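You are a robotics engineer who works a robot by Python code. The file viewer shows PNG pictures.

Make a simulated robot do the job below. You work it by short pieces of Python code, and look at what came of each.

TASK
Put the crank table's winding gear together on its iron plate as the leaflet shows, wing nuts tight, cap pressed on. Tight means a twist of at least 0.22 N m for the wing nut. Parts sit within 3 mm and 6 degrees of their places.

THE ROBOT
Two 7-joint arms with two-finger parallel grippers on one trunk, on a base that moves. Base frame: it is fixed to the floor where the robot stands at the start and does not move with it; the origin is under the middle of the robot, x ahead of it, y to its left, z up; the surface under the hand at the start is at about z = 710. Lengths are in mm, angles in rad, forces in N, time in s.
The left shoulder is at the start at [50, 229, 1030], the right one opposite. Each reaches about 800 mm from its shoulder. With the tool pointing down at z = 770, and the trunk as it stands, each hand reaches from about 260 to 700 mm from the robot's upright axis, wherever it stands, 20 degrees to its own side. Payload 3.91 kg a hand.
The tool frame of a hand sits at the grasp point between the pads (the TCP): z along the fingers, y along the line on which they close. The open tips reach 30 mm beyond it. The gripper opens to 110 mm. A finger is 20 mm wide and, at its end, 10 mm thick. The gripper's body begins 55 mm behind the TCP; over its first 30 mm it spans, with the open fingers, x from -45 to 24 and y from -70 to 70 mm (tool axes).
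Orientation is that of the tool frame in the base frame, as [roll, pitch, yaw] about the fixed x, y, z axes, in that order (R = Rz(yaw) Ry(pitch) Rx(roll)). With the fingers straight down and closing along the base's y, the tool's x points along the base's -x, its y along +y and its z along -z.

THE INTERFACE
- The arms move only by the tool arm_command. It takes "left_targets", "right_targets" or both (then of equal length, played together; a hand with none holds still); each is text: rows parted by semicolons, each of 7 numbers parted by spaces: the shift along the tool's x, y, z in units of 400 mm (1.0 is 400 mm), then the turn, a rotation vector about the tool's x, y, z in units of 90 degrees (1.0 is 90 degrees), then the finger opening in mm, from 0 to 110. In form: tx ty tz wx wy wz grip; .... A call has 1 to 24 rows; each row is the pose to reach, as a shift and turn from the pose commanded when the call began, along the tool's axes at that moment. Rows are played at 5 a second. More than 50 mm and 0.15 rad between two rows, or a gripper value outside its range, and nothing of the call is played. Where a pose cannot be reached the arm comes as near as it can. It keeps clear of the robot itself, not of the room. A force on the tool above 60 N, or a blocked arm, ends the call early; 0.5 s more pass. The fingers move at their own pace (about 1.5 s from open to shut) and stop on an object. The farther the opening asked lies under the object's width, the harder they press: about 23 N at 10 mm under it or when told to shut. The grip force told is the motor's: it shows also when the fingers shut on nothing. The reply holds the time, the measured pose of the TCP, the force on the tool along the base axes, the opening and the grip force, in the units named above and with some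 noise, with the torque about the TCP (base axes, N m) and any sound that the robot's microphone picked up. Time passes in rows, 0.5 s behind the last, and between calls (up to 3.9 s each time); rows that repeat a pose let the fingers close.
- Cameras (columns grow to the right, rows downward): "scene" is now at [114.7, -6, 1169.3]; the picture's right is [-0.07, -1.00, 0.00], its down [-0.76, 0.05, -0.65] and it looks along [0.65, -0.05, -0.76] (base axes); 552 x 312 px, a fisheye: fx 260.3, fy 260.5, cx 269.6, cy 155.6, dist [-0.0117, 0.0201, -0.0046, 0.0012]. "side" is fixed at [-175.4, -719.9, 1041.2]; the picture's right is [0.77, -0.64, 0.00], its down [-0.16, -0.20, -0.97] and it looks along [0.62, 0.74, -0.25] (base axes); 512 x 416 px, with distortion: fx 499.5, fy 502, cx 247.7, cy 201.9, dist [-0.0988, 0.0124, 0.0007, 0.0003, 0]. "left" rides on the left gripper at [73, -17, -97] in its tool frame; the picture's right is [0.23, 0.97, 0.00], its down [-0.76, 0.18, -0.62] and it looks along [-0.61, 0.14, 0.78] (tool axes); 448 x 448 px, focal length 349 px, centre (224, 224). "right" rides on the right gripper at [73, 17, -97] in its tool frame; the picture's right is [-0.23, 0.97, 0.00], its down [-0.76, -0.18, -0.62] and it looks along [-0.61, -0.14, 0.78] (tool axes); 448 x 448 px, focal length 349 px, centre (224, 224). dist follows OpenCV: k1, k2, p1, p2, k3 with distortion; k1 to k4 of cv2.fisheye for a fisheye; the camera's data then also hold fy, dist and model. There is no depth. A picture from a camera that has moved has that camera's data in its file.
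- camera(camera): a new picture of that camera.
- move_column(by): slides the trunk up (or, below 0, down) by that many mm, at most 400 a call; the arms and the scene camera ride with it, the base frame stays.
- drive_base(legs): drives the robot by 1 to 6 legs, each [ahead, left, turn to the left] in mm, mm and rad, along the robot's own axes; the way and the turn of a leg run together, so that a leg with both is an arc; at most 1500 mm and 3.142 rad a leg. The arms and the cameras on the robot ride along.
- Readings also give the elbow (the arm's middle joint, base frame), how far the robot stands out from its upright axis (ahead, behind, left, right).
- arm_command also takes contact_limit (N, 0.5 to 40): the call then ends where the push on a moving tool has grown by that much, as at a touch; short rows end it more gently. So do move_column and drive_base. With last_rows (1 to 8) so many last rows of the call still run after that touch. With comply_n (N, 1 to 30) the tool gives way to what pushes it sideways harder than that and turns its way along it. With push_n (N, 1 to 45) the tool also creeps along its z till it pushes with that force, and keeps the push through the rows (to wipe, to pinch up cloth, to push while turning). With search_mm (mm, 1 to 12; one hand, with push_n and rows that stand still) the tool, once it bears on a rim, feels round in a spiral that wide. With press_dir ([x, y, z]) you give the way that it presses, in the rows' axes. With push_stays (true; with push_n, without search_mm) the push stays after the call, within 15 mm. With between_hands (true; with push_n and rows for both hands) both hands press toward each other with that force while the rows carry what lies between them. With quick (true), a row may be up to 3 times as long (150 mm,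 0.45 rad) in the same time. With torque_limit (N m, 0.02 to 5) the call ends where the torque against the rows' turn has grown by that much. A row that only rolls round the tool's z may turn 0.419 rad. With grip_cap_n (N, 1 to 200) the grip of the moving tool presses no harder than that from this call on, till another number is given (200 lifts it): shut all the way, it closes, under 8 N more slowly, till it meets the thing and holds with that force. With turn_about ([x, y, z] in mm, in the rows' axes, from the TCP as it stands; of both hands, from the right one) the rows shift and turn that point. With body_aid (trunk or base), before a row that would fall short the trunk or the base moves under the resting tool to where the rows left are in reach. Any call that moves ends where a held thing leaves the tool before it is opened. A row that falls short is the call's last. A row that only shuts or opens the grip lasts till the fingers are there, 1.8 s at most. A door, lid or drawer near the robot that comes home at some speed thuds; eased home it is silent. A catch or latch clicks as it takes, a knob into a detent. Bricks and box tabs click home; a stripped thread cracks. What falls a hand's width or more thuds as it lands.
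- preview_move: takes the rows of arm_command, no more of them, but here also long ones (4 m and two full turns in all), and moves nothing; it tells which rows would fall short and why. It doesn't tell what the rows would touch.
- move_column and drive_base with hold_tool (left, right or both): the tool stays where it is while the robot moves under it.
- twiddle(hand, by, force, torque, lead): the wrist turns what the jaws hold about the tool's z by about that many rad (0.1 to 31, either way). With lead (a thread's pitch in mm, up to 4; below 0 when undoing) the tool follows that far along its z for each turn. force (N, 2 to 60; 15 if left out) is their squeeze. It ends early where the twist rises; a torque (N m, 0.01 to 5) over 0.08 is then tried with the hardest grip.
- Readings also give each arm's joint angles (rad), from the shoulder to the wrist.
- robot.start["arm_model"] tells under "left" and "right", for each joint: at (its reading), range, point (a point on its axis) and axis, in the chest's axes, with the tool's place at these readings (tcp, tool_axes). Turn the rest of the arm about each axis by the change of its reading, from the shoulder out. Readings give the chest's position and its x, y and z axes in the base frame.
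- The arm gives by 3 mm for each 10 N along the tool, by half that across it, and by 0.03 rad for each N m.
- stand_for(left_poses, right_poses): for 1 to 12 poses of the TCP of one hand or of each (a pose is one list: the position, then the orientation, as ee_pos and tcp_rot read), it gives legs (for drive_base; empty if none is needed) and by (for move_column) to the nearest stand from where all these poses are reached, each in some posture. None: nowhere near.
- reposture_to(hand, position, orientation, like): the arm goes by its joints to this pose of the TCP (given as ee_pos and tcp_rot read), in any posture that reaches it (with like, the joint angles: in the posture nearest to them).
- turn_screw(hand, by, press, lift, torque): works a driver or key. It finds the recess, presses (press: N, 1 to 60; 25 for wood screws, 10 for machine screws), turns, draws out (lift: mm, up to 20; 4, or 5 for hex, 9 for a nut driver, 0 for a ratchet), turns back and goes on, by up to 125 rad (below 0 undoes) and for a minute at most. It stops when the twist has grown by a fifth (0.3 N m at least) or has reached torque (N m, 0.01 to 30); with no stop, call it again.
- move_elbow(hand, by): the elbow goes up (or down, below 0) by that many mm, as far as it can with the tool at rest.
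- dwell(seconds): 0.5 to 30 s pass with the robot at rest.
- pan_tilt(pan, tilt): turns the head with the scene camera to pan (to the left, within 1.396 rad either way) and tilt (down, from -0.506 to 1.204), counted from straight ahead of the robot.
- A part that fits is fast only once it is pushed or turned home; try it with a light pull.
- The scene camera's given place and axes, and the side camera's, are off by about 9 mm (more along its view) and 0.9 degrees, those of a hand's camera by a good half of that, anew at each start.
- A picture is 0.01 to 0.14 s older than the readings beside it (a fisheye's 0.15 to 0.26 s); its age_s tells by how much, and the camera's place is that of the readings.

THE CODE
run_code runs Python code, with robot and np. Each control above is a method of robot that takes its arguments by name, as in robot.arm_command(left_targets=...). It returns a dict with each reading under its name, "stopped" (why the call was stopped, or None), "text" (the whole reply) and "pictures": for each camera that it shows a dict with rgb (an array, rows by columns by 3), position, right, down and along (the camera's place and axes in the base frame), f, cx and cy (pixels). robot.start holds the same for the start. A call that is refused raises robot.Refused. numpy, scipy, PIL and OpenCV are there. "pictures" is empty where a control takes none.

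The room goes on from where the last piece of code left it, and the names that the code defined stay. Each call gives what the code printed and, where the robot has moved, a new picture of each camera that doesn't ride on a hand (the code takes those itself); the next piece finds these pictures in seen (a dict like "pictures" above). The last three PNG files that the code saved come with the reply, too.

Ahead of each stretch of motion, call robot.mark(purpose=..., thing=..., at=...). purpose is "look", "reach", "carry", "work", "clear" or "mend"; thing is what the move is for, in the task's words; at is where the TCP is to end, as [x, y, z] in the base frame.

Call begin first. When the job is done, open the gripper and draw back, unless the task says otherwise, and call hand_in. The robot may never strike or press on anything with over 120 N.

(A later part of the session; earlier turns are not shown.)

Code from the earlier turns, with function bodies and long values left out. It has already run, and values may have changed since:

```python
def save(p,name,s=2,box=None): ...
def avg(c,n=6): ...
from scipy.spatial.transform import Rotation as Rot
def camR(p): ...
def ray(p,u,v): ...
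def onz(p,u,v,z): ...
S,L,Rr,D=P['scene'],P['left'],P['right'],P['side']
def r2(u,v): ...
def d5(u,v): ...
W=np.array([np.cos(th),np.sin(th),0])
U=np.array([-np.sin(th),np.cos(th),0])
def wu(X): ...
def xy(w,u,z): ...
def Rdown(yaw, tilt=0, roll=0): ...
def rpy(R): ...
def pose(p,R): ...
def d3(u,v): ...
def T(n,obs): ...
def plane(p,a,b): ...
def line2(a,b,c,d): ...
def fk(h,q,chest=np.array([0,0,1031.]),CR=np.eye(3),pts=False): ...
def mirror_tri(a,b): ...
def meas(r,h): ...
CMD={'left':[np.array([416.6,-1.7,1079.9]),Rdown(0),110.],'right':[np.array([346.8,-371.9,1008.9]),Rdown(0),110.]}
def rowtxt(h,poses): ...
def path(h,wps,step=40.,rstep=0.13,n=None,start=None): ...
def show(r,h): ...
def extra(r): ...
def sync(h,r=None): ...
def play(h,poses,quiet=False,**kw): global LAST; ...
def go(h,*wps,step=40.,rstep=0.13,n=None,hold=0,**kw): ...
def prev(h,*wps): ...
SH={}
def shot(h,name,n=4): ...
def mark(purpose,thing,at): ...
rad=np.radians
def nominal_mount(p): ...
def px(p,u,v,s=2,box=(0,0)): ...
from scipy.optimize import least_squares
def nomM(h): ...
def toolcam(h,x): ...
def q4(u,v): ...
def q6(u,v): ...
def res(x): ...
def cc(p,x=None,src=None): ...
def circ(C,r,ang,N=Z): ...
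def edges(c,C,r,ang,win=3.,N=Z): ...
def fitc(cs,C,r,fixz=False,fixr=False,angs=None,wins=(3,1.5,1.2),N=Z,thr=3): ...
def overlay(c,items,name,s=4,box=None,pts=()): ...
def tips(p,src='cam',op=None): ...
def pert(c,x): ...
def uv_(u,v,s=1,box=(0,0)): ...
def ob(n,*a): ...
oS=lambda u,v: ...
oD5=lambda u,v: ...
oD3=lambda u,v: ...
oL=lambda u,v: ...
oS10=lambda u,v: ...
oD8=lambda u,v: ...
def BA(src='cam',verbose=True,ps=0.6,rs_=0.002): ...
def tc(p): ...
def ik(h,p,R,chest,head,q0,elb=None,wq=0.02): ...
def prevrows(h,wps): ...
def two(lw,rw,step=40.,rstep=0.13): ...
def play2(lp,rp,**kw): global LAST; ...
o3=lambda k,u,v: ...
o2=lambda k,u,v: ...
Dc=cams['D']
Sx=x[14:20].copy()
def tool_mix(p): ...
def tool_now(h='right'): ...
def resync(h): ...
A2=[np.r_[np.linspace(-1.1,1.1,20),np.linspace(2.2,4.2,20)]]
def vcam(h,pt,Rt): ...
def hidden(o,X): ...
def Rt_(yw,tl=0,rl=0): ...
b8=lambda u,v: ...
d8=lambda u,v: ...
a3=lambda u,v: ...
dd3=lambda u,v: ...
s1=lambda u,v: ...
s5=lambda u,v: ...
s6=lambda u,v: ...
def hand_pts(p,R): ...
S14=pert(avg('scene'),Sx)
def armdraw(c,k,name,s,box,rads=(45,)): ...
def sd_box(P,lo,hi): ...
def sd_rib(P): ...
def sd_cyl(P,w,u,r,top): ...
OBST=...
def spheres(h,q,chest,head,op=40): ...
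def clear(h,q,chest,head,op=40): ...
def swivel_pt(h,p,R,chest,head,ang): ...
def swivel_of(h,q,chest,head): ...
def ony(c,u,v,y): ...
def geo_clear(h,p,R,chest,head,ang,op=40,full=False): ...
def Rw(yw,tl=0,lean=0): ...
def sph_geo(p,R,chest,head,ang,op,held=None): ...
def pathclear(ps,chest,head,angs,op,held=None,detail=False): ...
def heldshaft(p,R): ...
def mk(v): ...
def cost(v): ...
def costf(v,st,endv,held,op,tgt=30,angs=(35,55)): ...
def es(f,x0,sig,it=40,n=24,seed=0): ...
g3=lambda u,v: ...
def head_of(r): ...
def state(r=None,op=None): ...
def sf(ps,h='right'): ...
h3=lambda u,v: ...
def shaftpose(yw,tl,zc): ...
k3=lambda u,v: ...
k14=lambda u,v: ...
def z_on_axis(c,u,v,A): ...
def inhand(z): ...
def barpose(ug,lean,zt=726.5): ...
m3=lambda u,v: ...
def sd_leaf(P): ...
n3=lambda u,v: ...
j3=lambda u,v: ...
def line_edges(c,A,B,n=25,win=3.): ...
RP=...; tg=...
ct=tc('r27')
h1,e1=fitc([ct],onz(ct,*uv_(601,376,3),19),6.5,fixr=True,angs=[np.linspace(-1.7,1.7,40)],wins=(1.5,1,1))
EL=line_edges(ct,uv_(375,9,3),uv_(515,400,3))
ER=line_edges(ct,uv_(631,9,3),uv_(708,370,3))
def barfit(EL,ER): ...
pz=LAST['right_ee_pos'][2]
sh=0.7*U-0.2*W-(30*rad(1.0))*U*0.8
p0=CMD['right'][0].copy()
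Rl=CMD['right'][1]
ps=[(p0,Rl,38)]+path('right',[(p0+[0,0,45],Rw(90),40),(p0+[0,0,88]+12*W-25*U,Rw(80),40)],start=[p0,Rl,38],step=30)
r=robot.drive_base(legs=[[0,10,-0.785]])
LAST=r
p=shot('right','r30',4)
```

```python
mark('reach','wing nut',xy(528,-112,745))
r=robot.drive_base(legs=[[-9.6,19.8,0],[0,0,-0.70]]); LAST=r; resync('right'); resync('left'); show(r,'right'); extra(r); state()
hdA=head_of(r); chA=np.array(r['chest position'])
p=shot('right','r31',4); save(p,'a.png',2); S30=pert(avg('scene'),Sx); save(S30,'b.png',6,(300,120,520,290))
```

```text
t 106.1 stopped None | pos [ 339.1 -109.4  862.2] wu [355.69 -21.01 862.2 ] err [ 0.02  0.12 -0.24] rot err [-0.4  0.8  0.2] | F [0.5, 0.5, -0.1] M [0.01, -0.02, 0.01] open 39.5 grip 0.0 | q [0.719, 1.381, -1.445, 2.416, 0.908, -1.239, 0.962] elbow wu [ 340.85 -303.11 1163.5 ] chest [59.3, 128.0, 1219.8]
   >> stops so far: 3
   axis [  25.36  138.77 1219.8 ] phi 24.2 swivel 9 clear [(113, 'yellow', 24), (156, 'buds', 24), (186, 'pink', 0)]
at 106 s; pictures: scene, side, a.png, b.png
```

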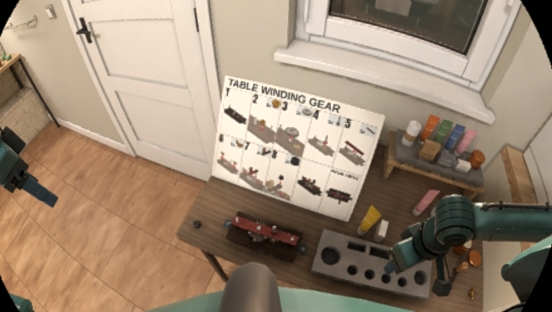

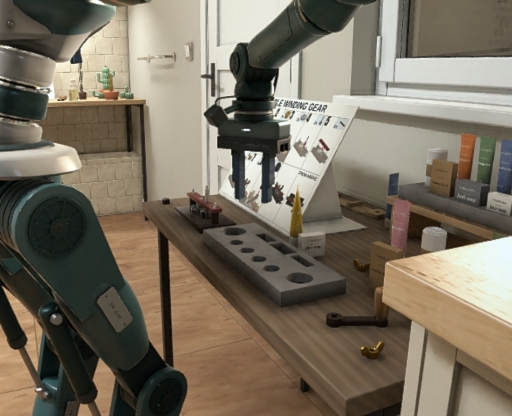

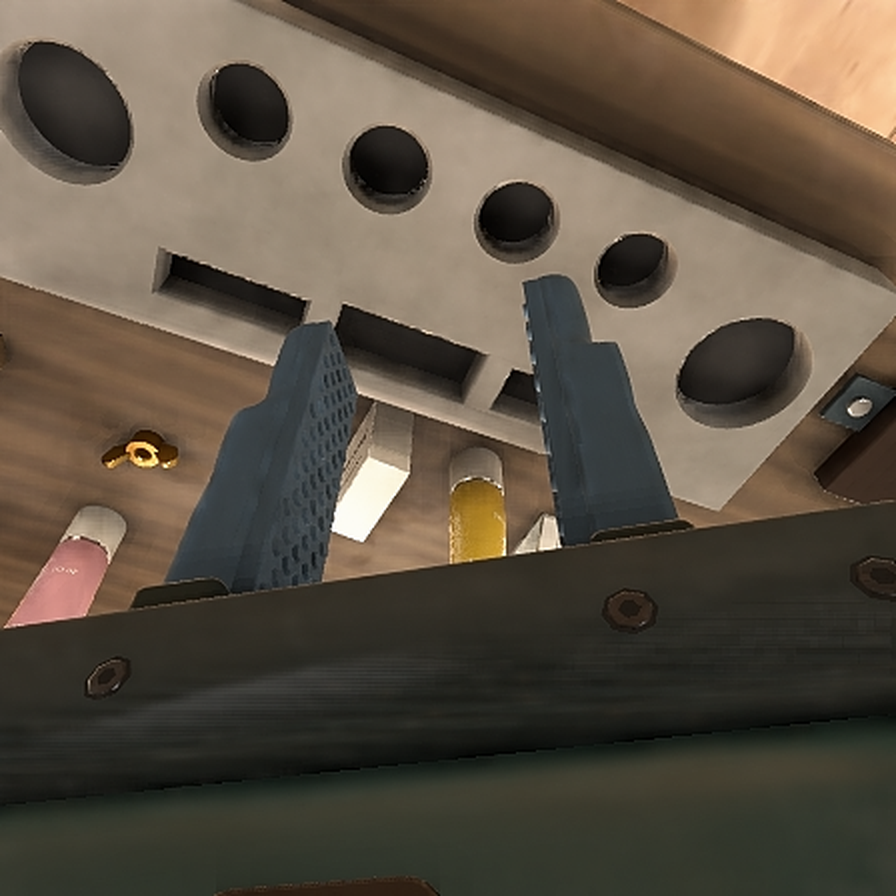

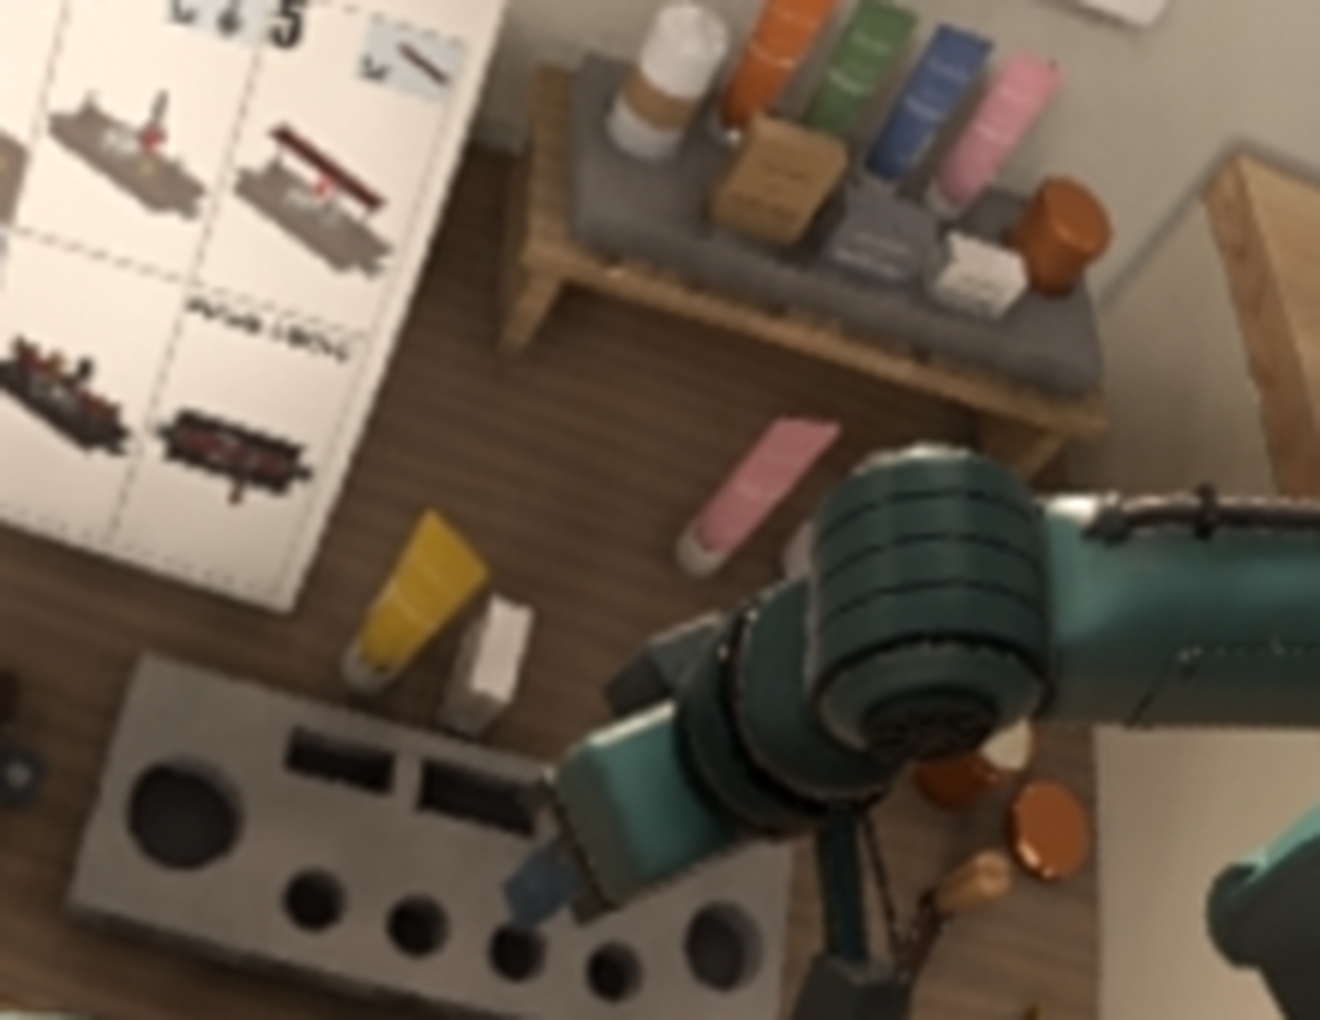

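```python
c31=cc('r31'); save(SH['r31'],'a.png',16,(40,200,105,250)); save(SH['r2'],'b.png',16,(55,105,120,185)); save(D,'c.png',24,(345,250,380,280))
cl0=cc('l0')
N1=T('nut1',[(c31,*uv_(143,455,2)),(cl0,*uv_(26,88,2)),(Dc,*uv_(1158,932,5,(130,80)))])
print(wu(onz(c31,*uv_(143,455,2),718.8)))
a,b=onz(c31,*uv_(106,463,2),726),onz(c31,*uv_(172,463,2),726); print(wu(a),wu(b),np.degrees(np.arctan2((b-a)@U,(b-a)@W)))
c0_=cc('r0'); q4c=lambda u,v:(c0_,*uv_(u,v,4,(40,90)))
print('pink',wu(onz(*q4c(1222,597),831)),wu(onz(*q4c(1355,585),831)))
c1_=cc('r1'); c4_=cc('r4')
T('buds',[q4c(1153,152),(c4_,*uv_(178,515,2))]); T('buds',[q4c(948,165),(c4_,*uv_(24,478,2))]); T('buds',[q4c(1148,208),(c4_,*uv_(176,541,2))])
```

```text
nut1 [ 484.42 -231.91  716.92] wu [ 527.06 -103.24  716.92] [0.3, 0.5, 0.6]
[ 525.52 -102.7   718.8 ]
[ 529.63 -116.06  726.  ] [518.26 -88.32 726.  ] 112.29194300700952
pink [ 593.35 -136.36  831.  ] [ 587.74 -102.44  831.  ]
buds [ 431.2  -285.16  787.25] wu [ 488.86 -168.11  787.25] [0.0, 0.0]
buds [ 425.17 -333.58  786.33] wu [ 495.15 -216.5   786.33] [1.1, 1.1]
buds [ 446.79 -286.68  785.18] wu [ 504.33 -165.68  785.18] [0.2, 0.2]
at 106 s; pictures: a.png, b.png, c.png
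```

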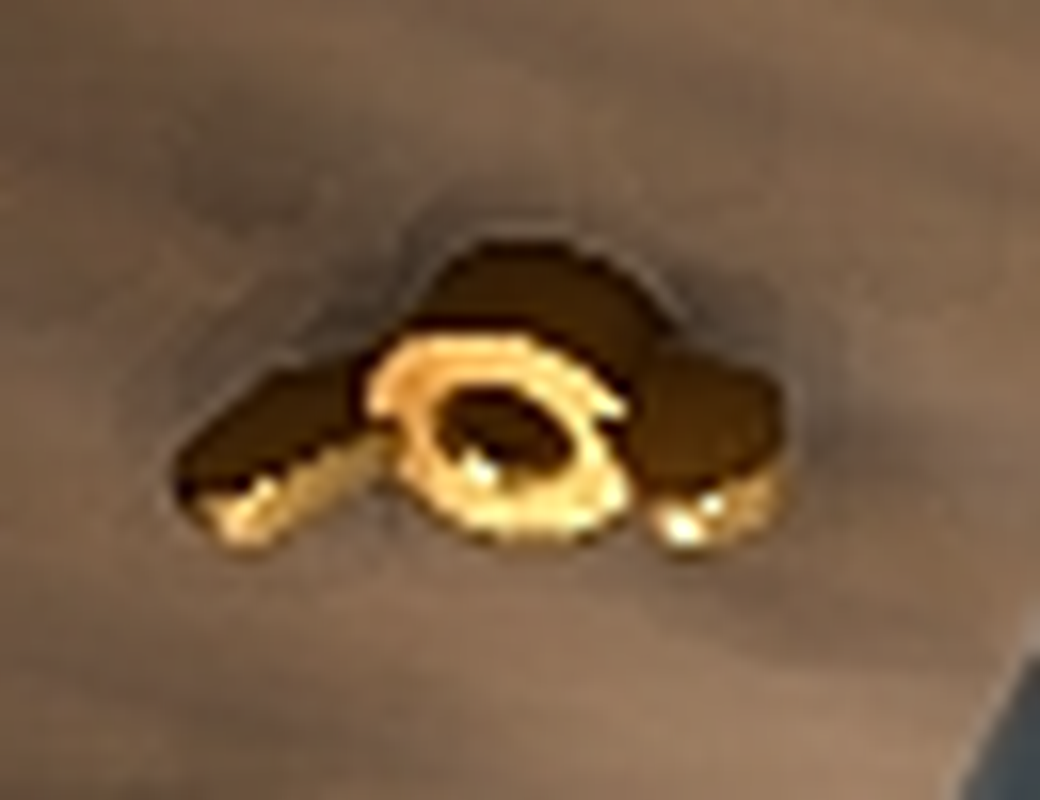

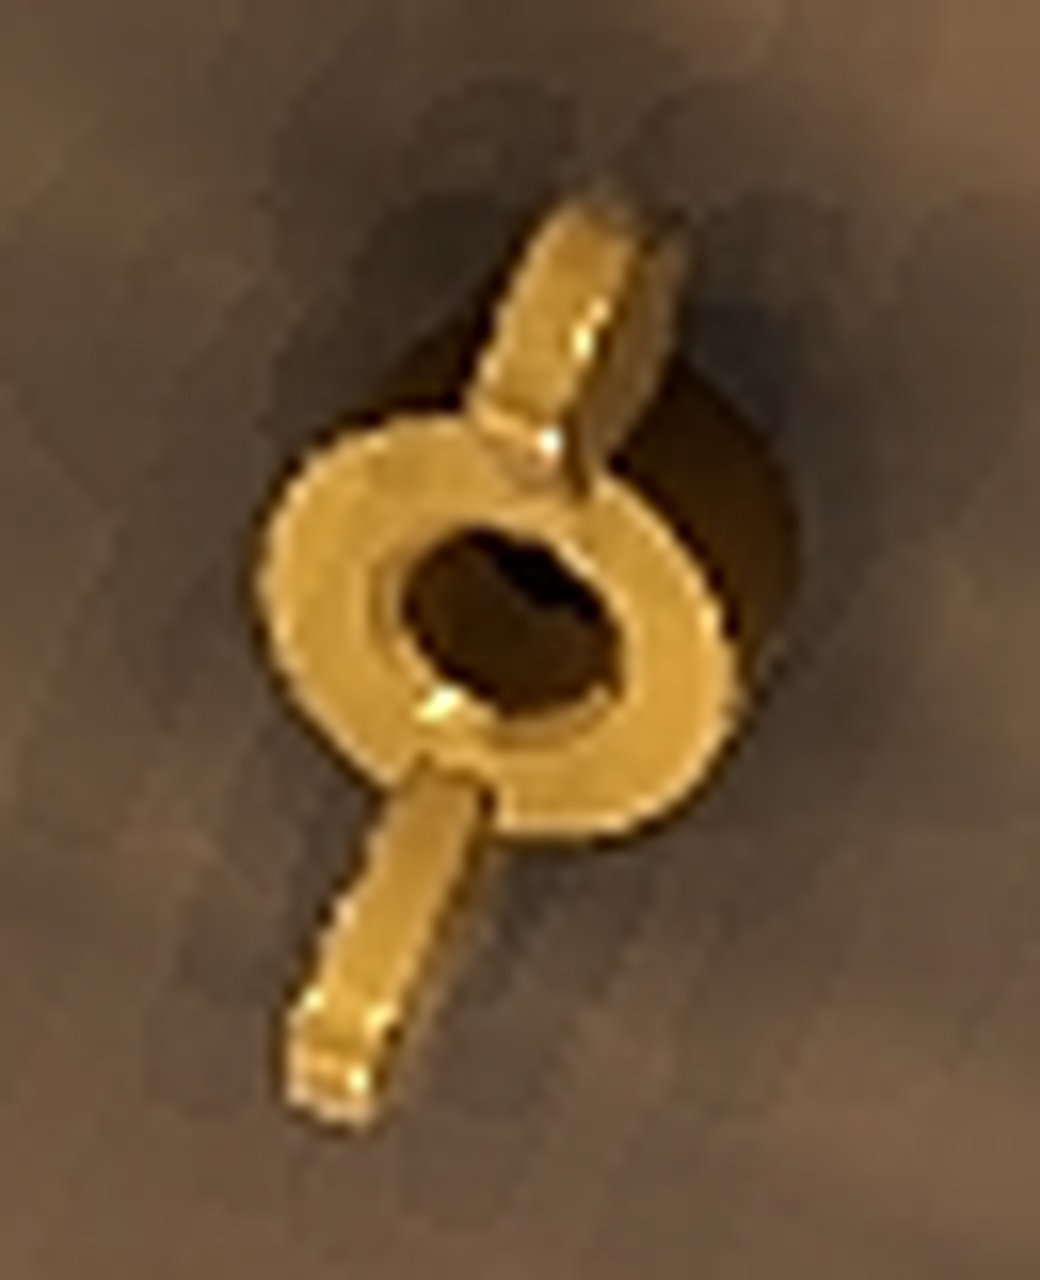

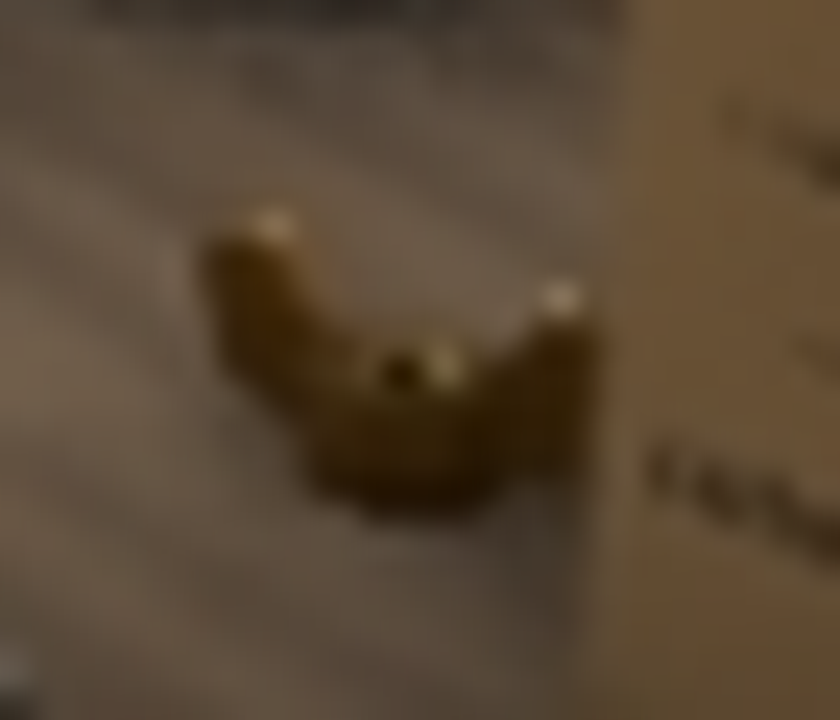

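```python
OBST['pink']=lambda P:sd_box(P,[580,-138,700],[600,-101,832]); OBST['buds']=lambda P:sd_box(P,[486,-218,700],[512,-164,788])
RN=Rw(22.5); wps=[(xy(460,-75,850),Rw(27),48),(xy(520,-102,812),RN,48),(xy(526,-103,785),RN,48)]
ps=path('right',wps,step=34); print(pathclear(ps,chA,hdA,(0,),48,None,True),pathclear([(xy(526,-103,744),RN,0)],chA,hdA,(0,),48,None,True))
if 'every row' in prev('right',*wps)['text']:
    mark('reach','wing nut',xy(526,-103,745))
    play('right',ps); state(); p=shot('right','r32',6); save(p,'a.png',3); save(p,'b.png',12,(170,100,270,180))
```

```text
[(108, 'yellow'), (94, 'yellow'), (79, 'yellow'), (70, 'yellow'), (61, 'buds'), (43, 'buds'), (30, 'buds'), (21, 'pink'), (8, 'pink')] [(-8, 'pink')]
preview: every row is in reach
t 108.3 stopped None | pos [ 482.  -233.   785.2] wu [ 524.99 -104.9   785.2 ] err [-1.46 -1.58  0.2 ] rot err [3.6 0.5 3. ] | F [0.2, -0.2, 0.3] M [0.0, 0.03, 0.0] open 48.0 grip 0.0 | q [0.728, 1.281, -1.36, 1.665, 1.255, -1.005, 0.476] elbow wu [ 351.81 -281.17 1140.6 ] chest [59.4, 127.9, 1219.9]
   >> right joints allow a turn about the tool's z of: [2.443, -3.491]
   >> stops so far: 3
   axis [  25.48  138.7  1219.9 ] phi 24.2 swivel 16 clear [(9, 'pink', 0), (30, 'buds', 28), (49, 'white', 0)]
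at 108 s; pictures: scene, side, a.png, b.png
```

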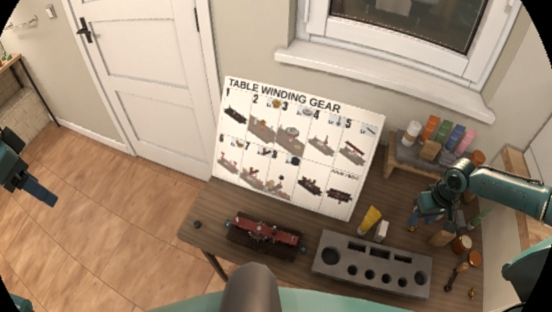

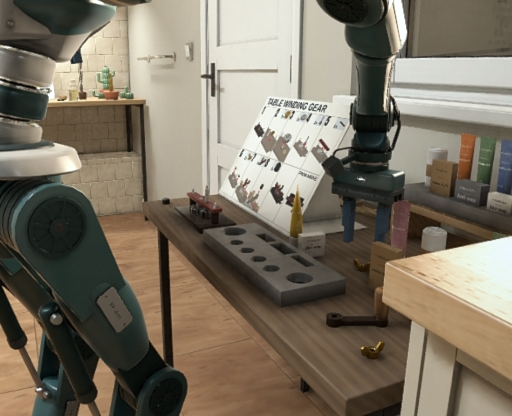

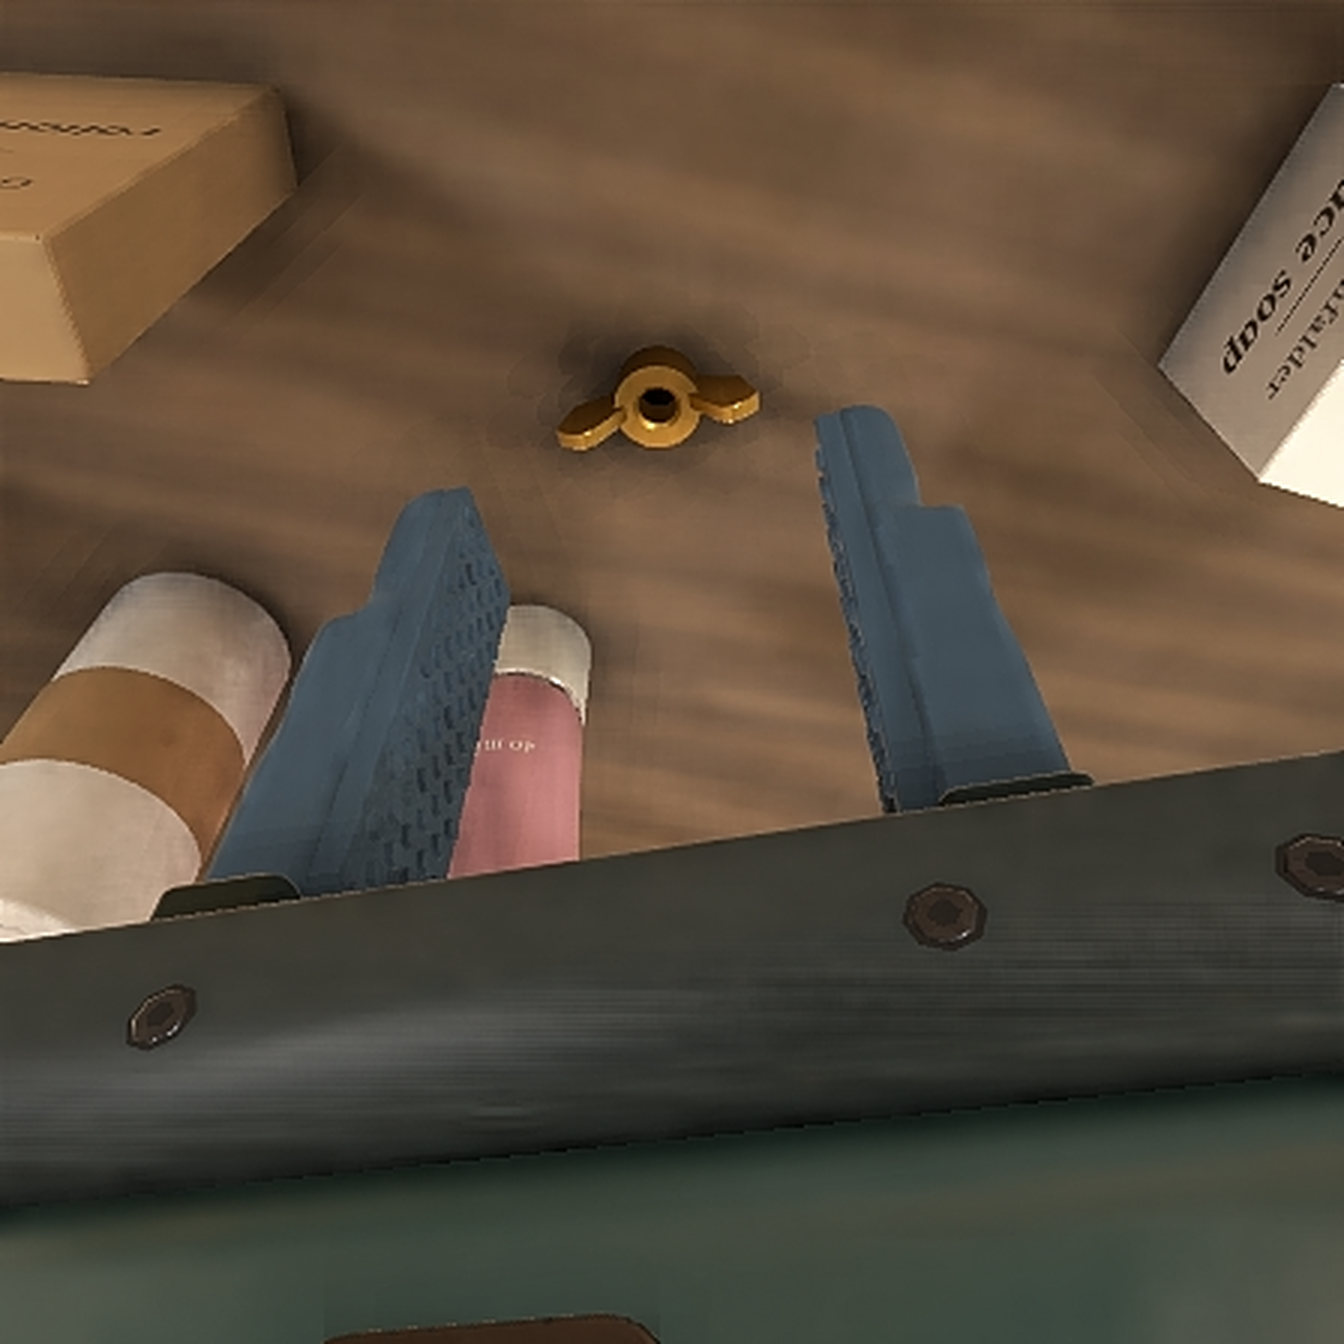

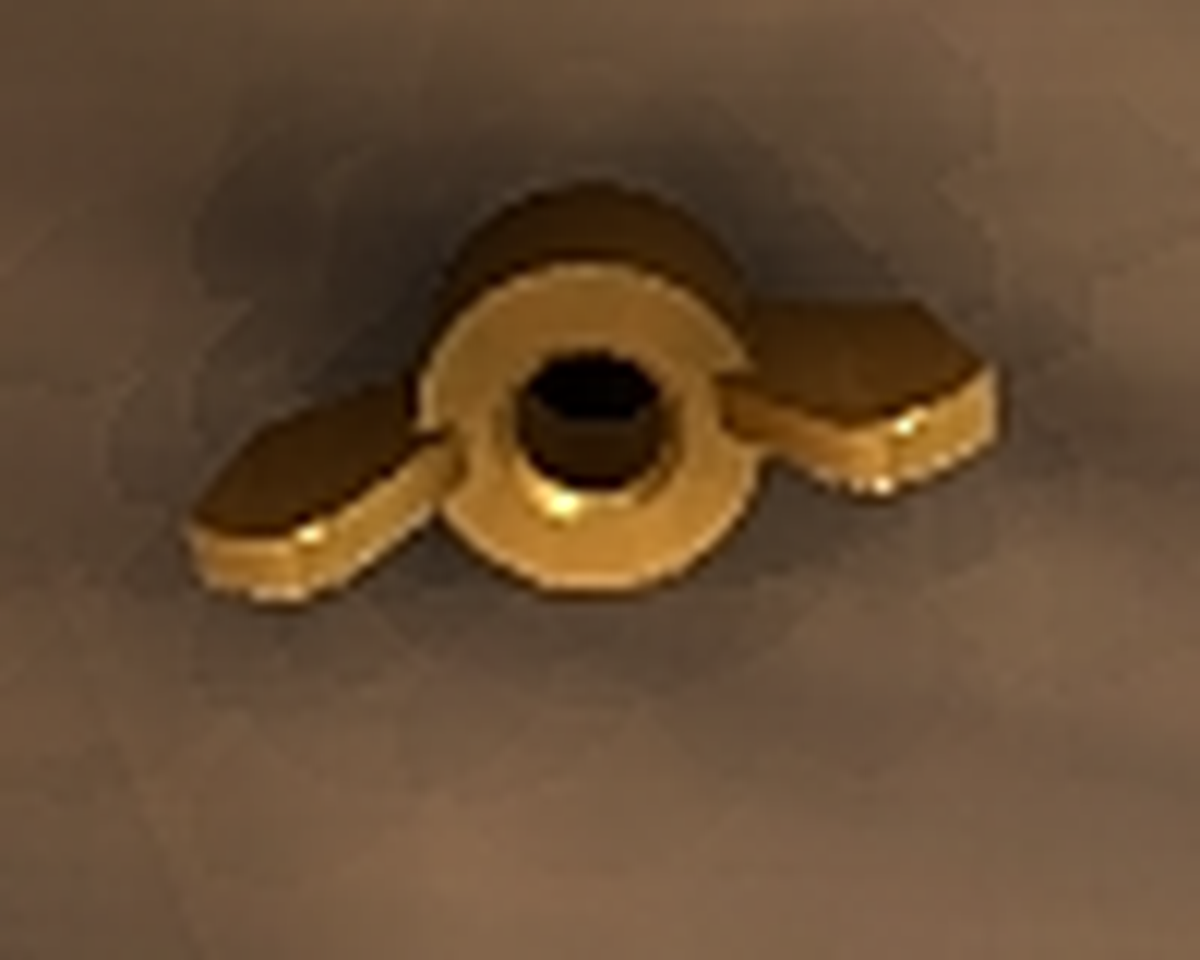

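```python
def boxpts(pt,Rt,lo,hi,n=8):
    out=[]
    for ax in range(3):
        for a in (0,1):
            for b in (0,1):
                for t in np.linspace(0,1,n):
                    f=[a,b]; f.insert(ax,t); out.append(pt+Rt@(np.array(lo)+(np.array(hi)-lo)*f))
    return np.array(out)
S32=pert(avg('scene'),np.zeros(6)); 
def scene_cam(p):
    # the mount's error turns with the robot
    Rz=camR(p)@camR(S).T; return pert(p,np.r_[Rz@Sx[:3],Rz@Sx[3:]])
S32=scene_cam(S32); S31=scene_cam(pert(S30,np.r_[-Sx[:3],-Sx[3:]]))
for c,k,nm,bx in ((S31,'r31','a.png',(375,195,480,285)),(S32,'r32','b.png',(390,150,490,250)),(S14,'r14','c.png',(180,170,270,250))):
    pt,Rt=tool_mix(SH[k]); overlay(c,[boxpts(pt,Rt,[-45,-17,-100],[-20,17,-55]),boxpts(pt,Rt,[-20,-55,-105],[20,55,-55],5)],nm,12,bx)
c32=cc('r32')
for z in (717,718.5): print(fitc([c32],onz(c32,*uv_(590,425,12,(170,100)),z),7,fixz=True,wins=(1.5,1,1),angs=A2)[0])
print('pink base',wu(onz(c32,*uv_(535,650,3),712)),fitc([c32],xy(591,-119,710),11,fixz=True,angs=[np.linspace(2.5,4.6,30)])[0])
```

```text
[ 483.92 -232.84  717.      7.57]
[ 483.24 -232.75  718.5     7.5 ]
pink base [ 587.94 -120.39  712.  ] [ 537.13 -262.74  710.      8.06]
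at 108 s; pictures: a.png, b.png, c.png
```

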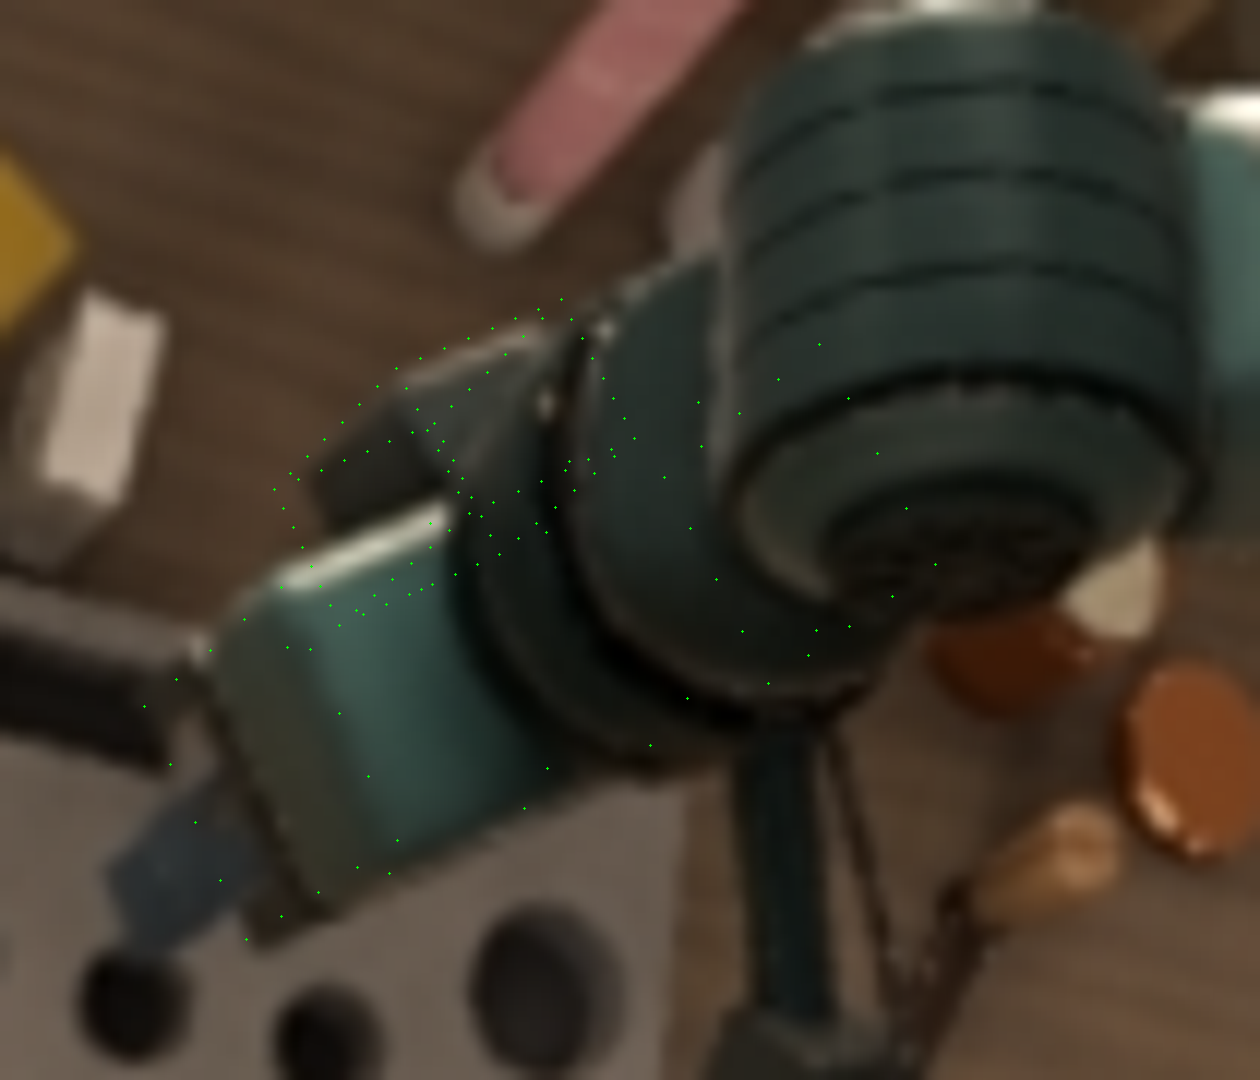

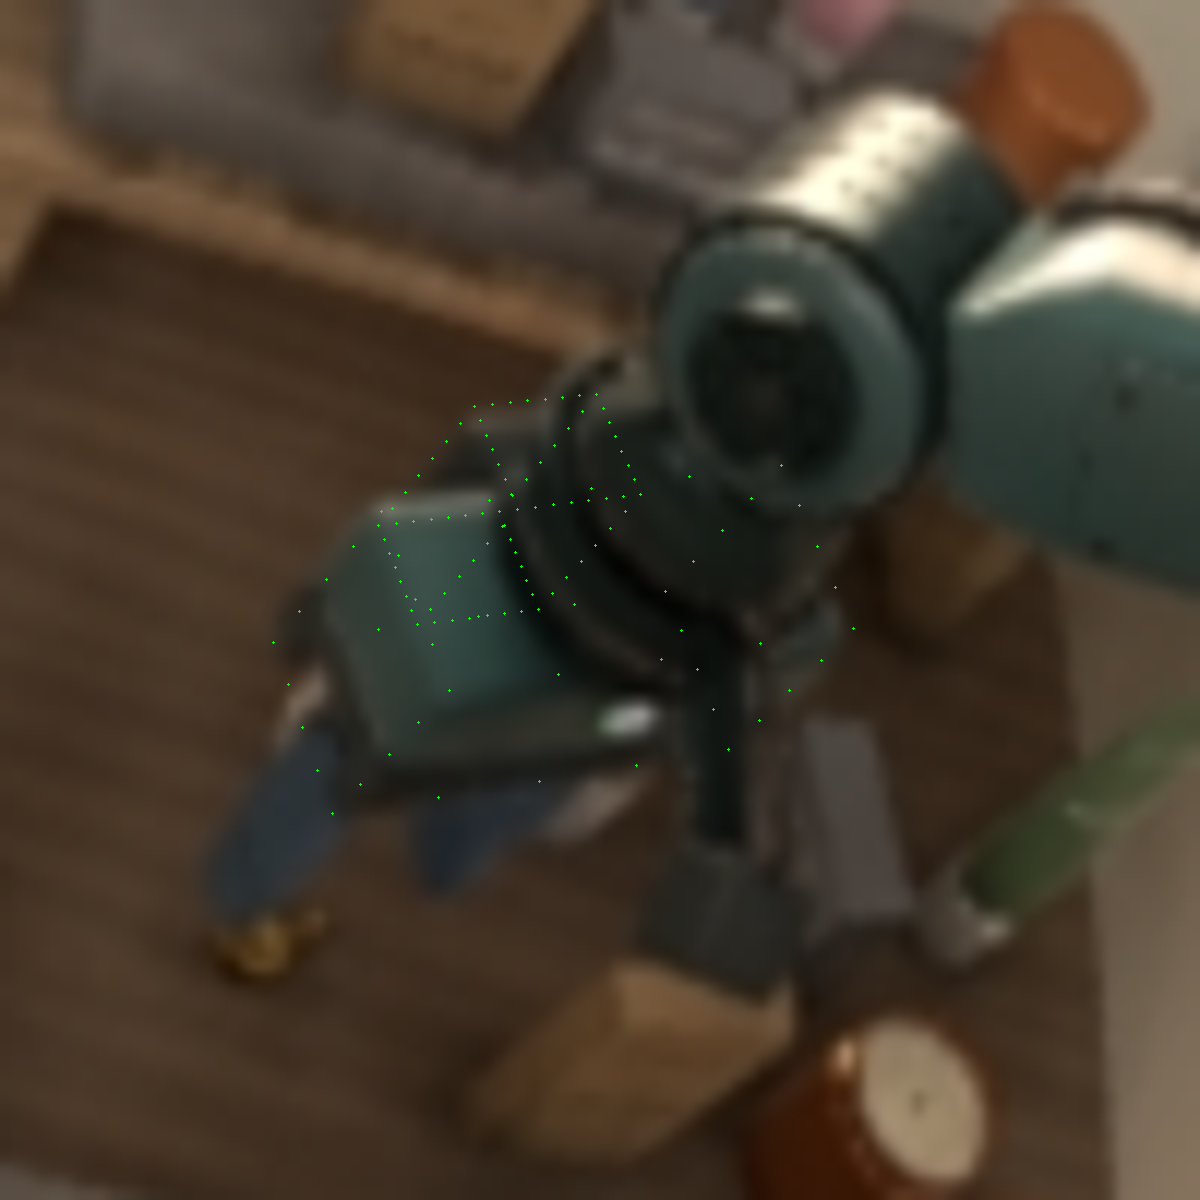

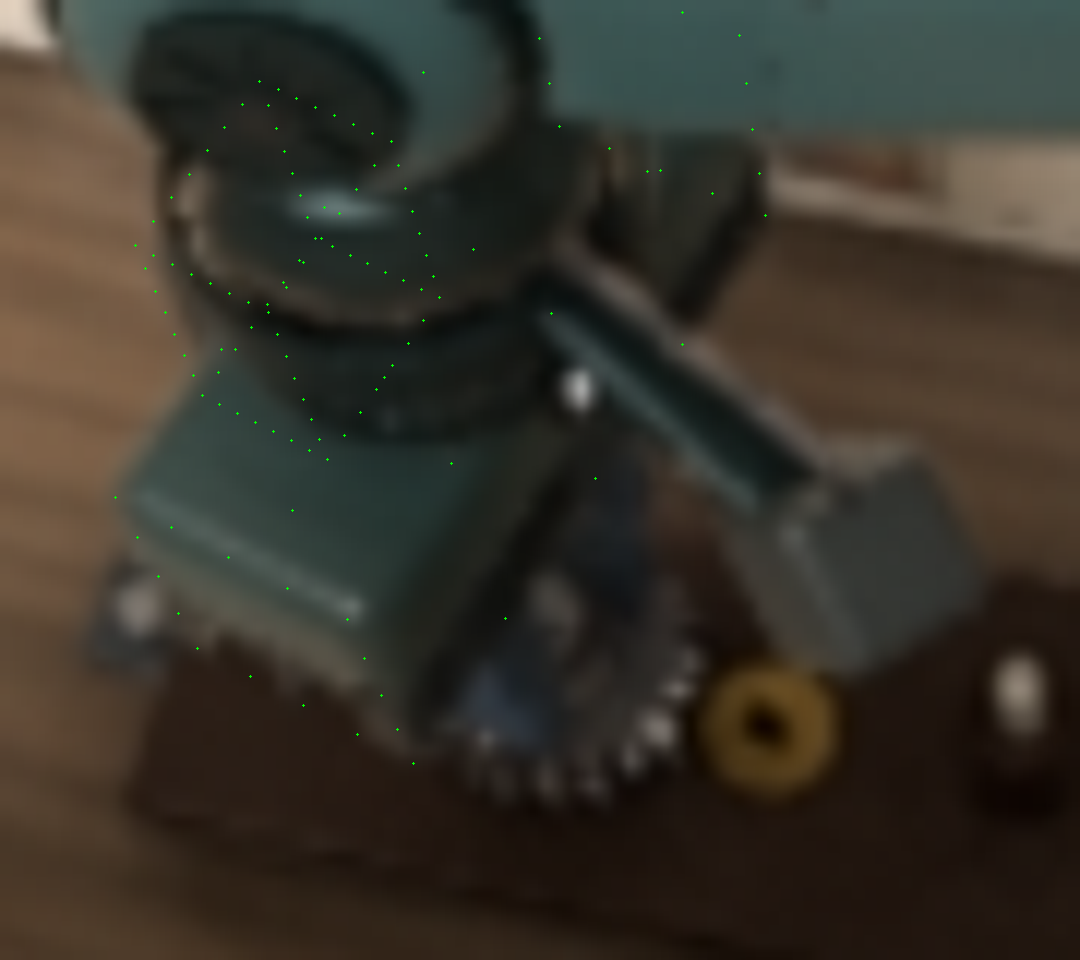

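```python
import inspect
p=shot('right','r32b',6)
save(p,'a.png',2)
s=avg('scene',4); save(s,'b.png',2)
s=avg('side',4); save(s,'c.png',2)
print(robot.start['text'][:3000] if 'text' in robot.start else robot.start.keys())
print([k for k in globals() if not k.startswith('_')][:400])
```

```text
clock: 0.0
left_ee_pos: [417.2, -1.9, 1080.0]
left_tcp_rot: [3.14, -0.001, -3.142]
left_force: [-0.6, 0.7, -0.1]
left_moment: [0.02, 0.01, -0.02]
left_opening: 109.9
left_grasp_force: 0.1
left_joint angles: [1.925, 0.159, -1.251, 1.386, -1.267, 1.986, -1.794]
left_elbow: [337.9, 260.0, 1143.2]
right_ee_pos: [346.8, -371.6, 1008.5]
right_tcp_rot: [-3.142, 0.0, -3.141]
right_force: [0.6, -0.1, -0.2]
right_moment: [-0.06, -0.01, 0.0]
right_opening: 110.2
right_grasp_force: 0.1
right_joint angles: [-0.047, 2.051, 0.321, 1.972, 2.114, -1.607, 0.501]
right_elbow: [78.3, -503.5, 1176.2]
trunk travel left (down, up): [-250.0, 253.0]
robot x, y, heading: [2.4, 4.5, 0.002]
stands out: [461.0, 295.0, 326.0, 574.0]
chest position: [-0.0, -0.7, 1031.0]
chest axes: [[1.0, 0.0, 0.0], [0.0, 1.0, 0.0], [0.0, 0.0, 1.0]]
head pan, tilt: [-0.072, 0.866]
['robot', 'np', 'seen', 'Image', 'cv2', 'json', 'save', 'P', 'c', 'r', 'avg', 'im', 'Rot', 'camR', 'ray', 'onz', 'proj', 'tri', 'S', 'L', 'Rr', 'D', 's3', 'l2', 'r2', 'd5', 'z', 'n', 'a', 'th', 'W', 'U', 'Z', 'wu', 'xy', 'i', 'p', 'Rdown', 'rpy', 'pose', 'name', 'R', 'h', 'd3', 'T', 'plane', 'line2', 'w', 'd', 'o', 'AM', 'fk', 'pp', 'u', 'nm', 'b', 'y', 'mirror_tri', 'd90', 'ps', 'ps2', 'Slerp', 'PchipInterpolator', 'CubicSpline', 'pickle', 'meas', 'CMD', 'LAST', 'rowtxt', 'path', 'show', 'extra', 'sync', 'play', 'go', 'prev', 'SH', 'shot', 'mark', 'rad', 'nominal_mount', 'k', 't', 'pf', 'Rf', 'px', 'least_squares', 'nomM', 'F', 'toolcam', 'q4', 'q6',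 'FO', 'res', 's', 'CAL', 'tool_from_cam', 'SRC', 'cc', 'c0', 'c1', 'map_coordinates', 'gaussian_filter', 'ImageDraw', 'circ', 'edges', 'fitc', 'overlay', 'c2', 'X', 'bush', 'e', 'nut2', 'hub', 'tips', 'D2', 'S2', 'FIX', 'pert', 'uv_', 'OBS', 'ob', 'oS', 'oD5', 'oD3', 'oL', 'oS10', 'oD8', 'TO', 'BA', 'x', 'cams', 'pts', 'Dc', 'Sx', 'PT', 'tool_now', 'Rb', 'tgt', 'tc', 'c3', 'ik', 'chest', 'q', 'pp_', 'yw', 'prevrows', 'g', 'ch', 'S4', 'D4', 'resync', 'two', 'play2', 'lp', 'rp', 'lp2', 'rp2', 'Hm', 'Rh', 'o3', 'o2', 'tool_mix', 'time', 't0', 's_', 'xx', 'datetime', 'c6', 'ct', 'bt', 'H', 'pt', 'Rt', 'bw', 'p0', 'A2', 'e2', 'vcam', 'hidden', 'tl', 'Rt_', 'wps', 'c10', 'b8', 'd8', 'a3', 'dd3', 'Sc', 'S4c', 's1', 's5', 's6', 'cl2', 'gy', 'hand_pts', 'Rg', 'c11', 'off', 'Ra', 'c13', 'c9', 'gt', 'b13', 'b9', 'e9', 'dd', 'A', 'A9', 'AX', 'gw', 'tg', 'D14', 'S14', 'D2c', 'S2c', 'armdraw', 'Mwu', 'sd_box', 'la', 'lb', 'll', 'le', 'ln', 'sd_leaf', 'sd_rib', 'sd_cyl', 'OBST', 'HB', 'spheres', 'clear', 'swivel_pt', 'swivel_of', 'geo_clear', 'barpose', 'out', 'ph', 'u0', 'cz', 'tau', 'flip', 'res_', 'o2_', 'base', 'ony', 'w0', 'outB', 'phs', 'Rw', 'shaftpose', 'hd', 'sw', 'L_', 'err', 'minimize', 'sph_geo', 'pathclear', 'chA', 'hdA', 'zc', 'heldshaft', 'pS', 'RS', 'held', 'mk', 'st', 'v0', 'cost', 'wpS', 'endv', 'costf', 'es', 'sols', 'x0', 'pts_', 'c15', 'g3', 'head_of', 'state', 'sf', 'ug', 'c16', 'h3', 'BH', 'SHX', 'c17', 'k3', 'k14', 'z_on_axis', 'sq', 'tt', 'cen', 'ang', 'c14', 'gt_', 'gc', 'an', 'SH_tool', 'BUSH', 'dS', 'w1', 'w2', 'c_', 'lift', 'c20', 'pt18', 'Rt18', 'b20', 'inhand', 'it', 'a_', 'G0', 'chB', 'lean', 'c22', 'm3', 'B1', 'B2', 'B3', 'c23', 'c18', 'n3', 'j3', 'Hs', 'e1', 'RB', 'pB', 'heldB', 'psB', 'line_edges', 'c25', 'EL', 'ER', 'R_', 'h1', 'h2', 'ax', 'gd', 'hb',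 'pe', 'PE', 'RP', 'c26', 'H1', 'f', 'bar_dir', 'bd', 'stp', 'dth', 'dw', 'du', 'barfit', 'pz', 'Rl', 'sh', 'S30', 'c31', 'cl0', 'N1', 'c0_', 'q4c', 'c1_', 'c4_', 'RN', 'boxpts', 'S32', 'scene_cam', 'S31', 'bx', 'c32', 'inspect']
at 108 s; pictures: a.png, b.png, c.png
```

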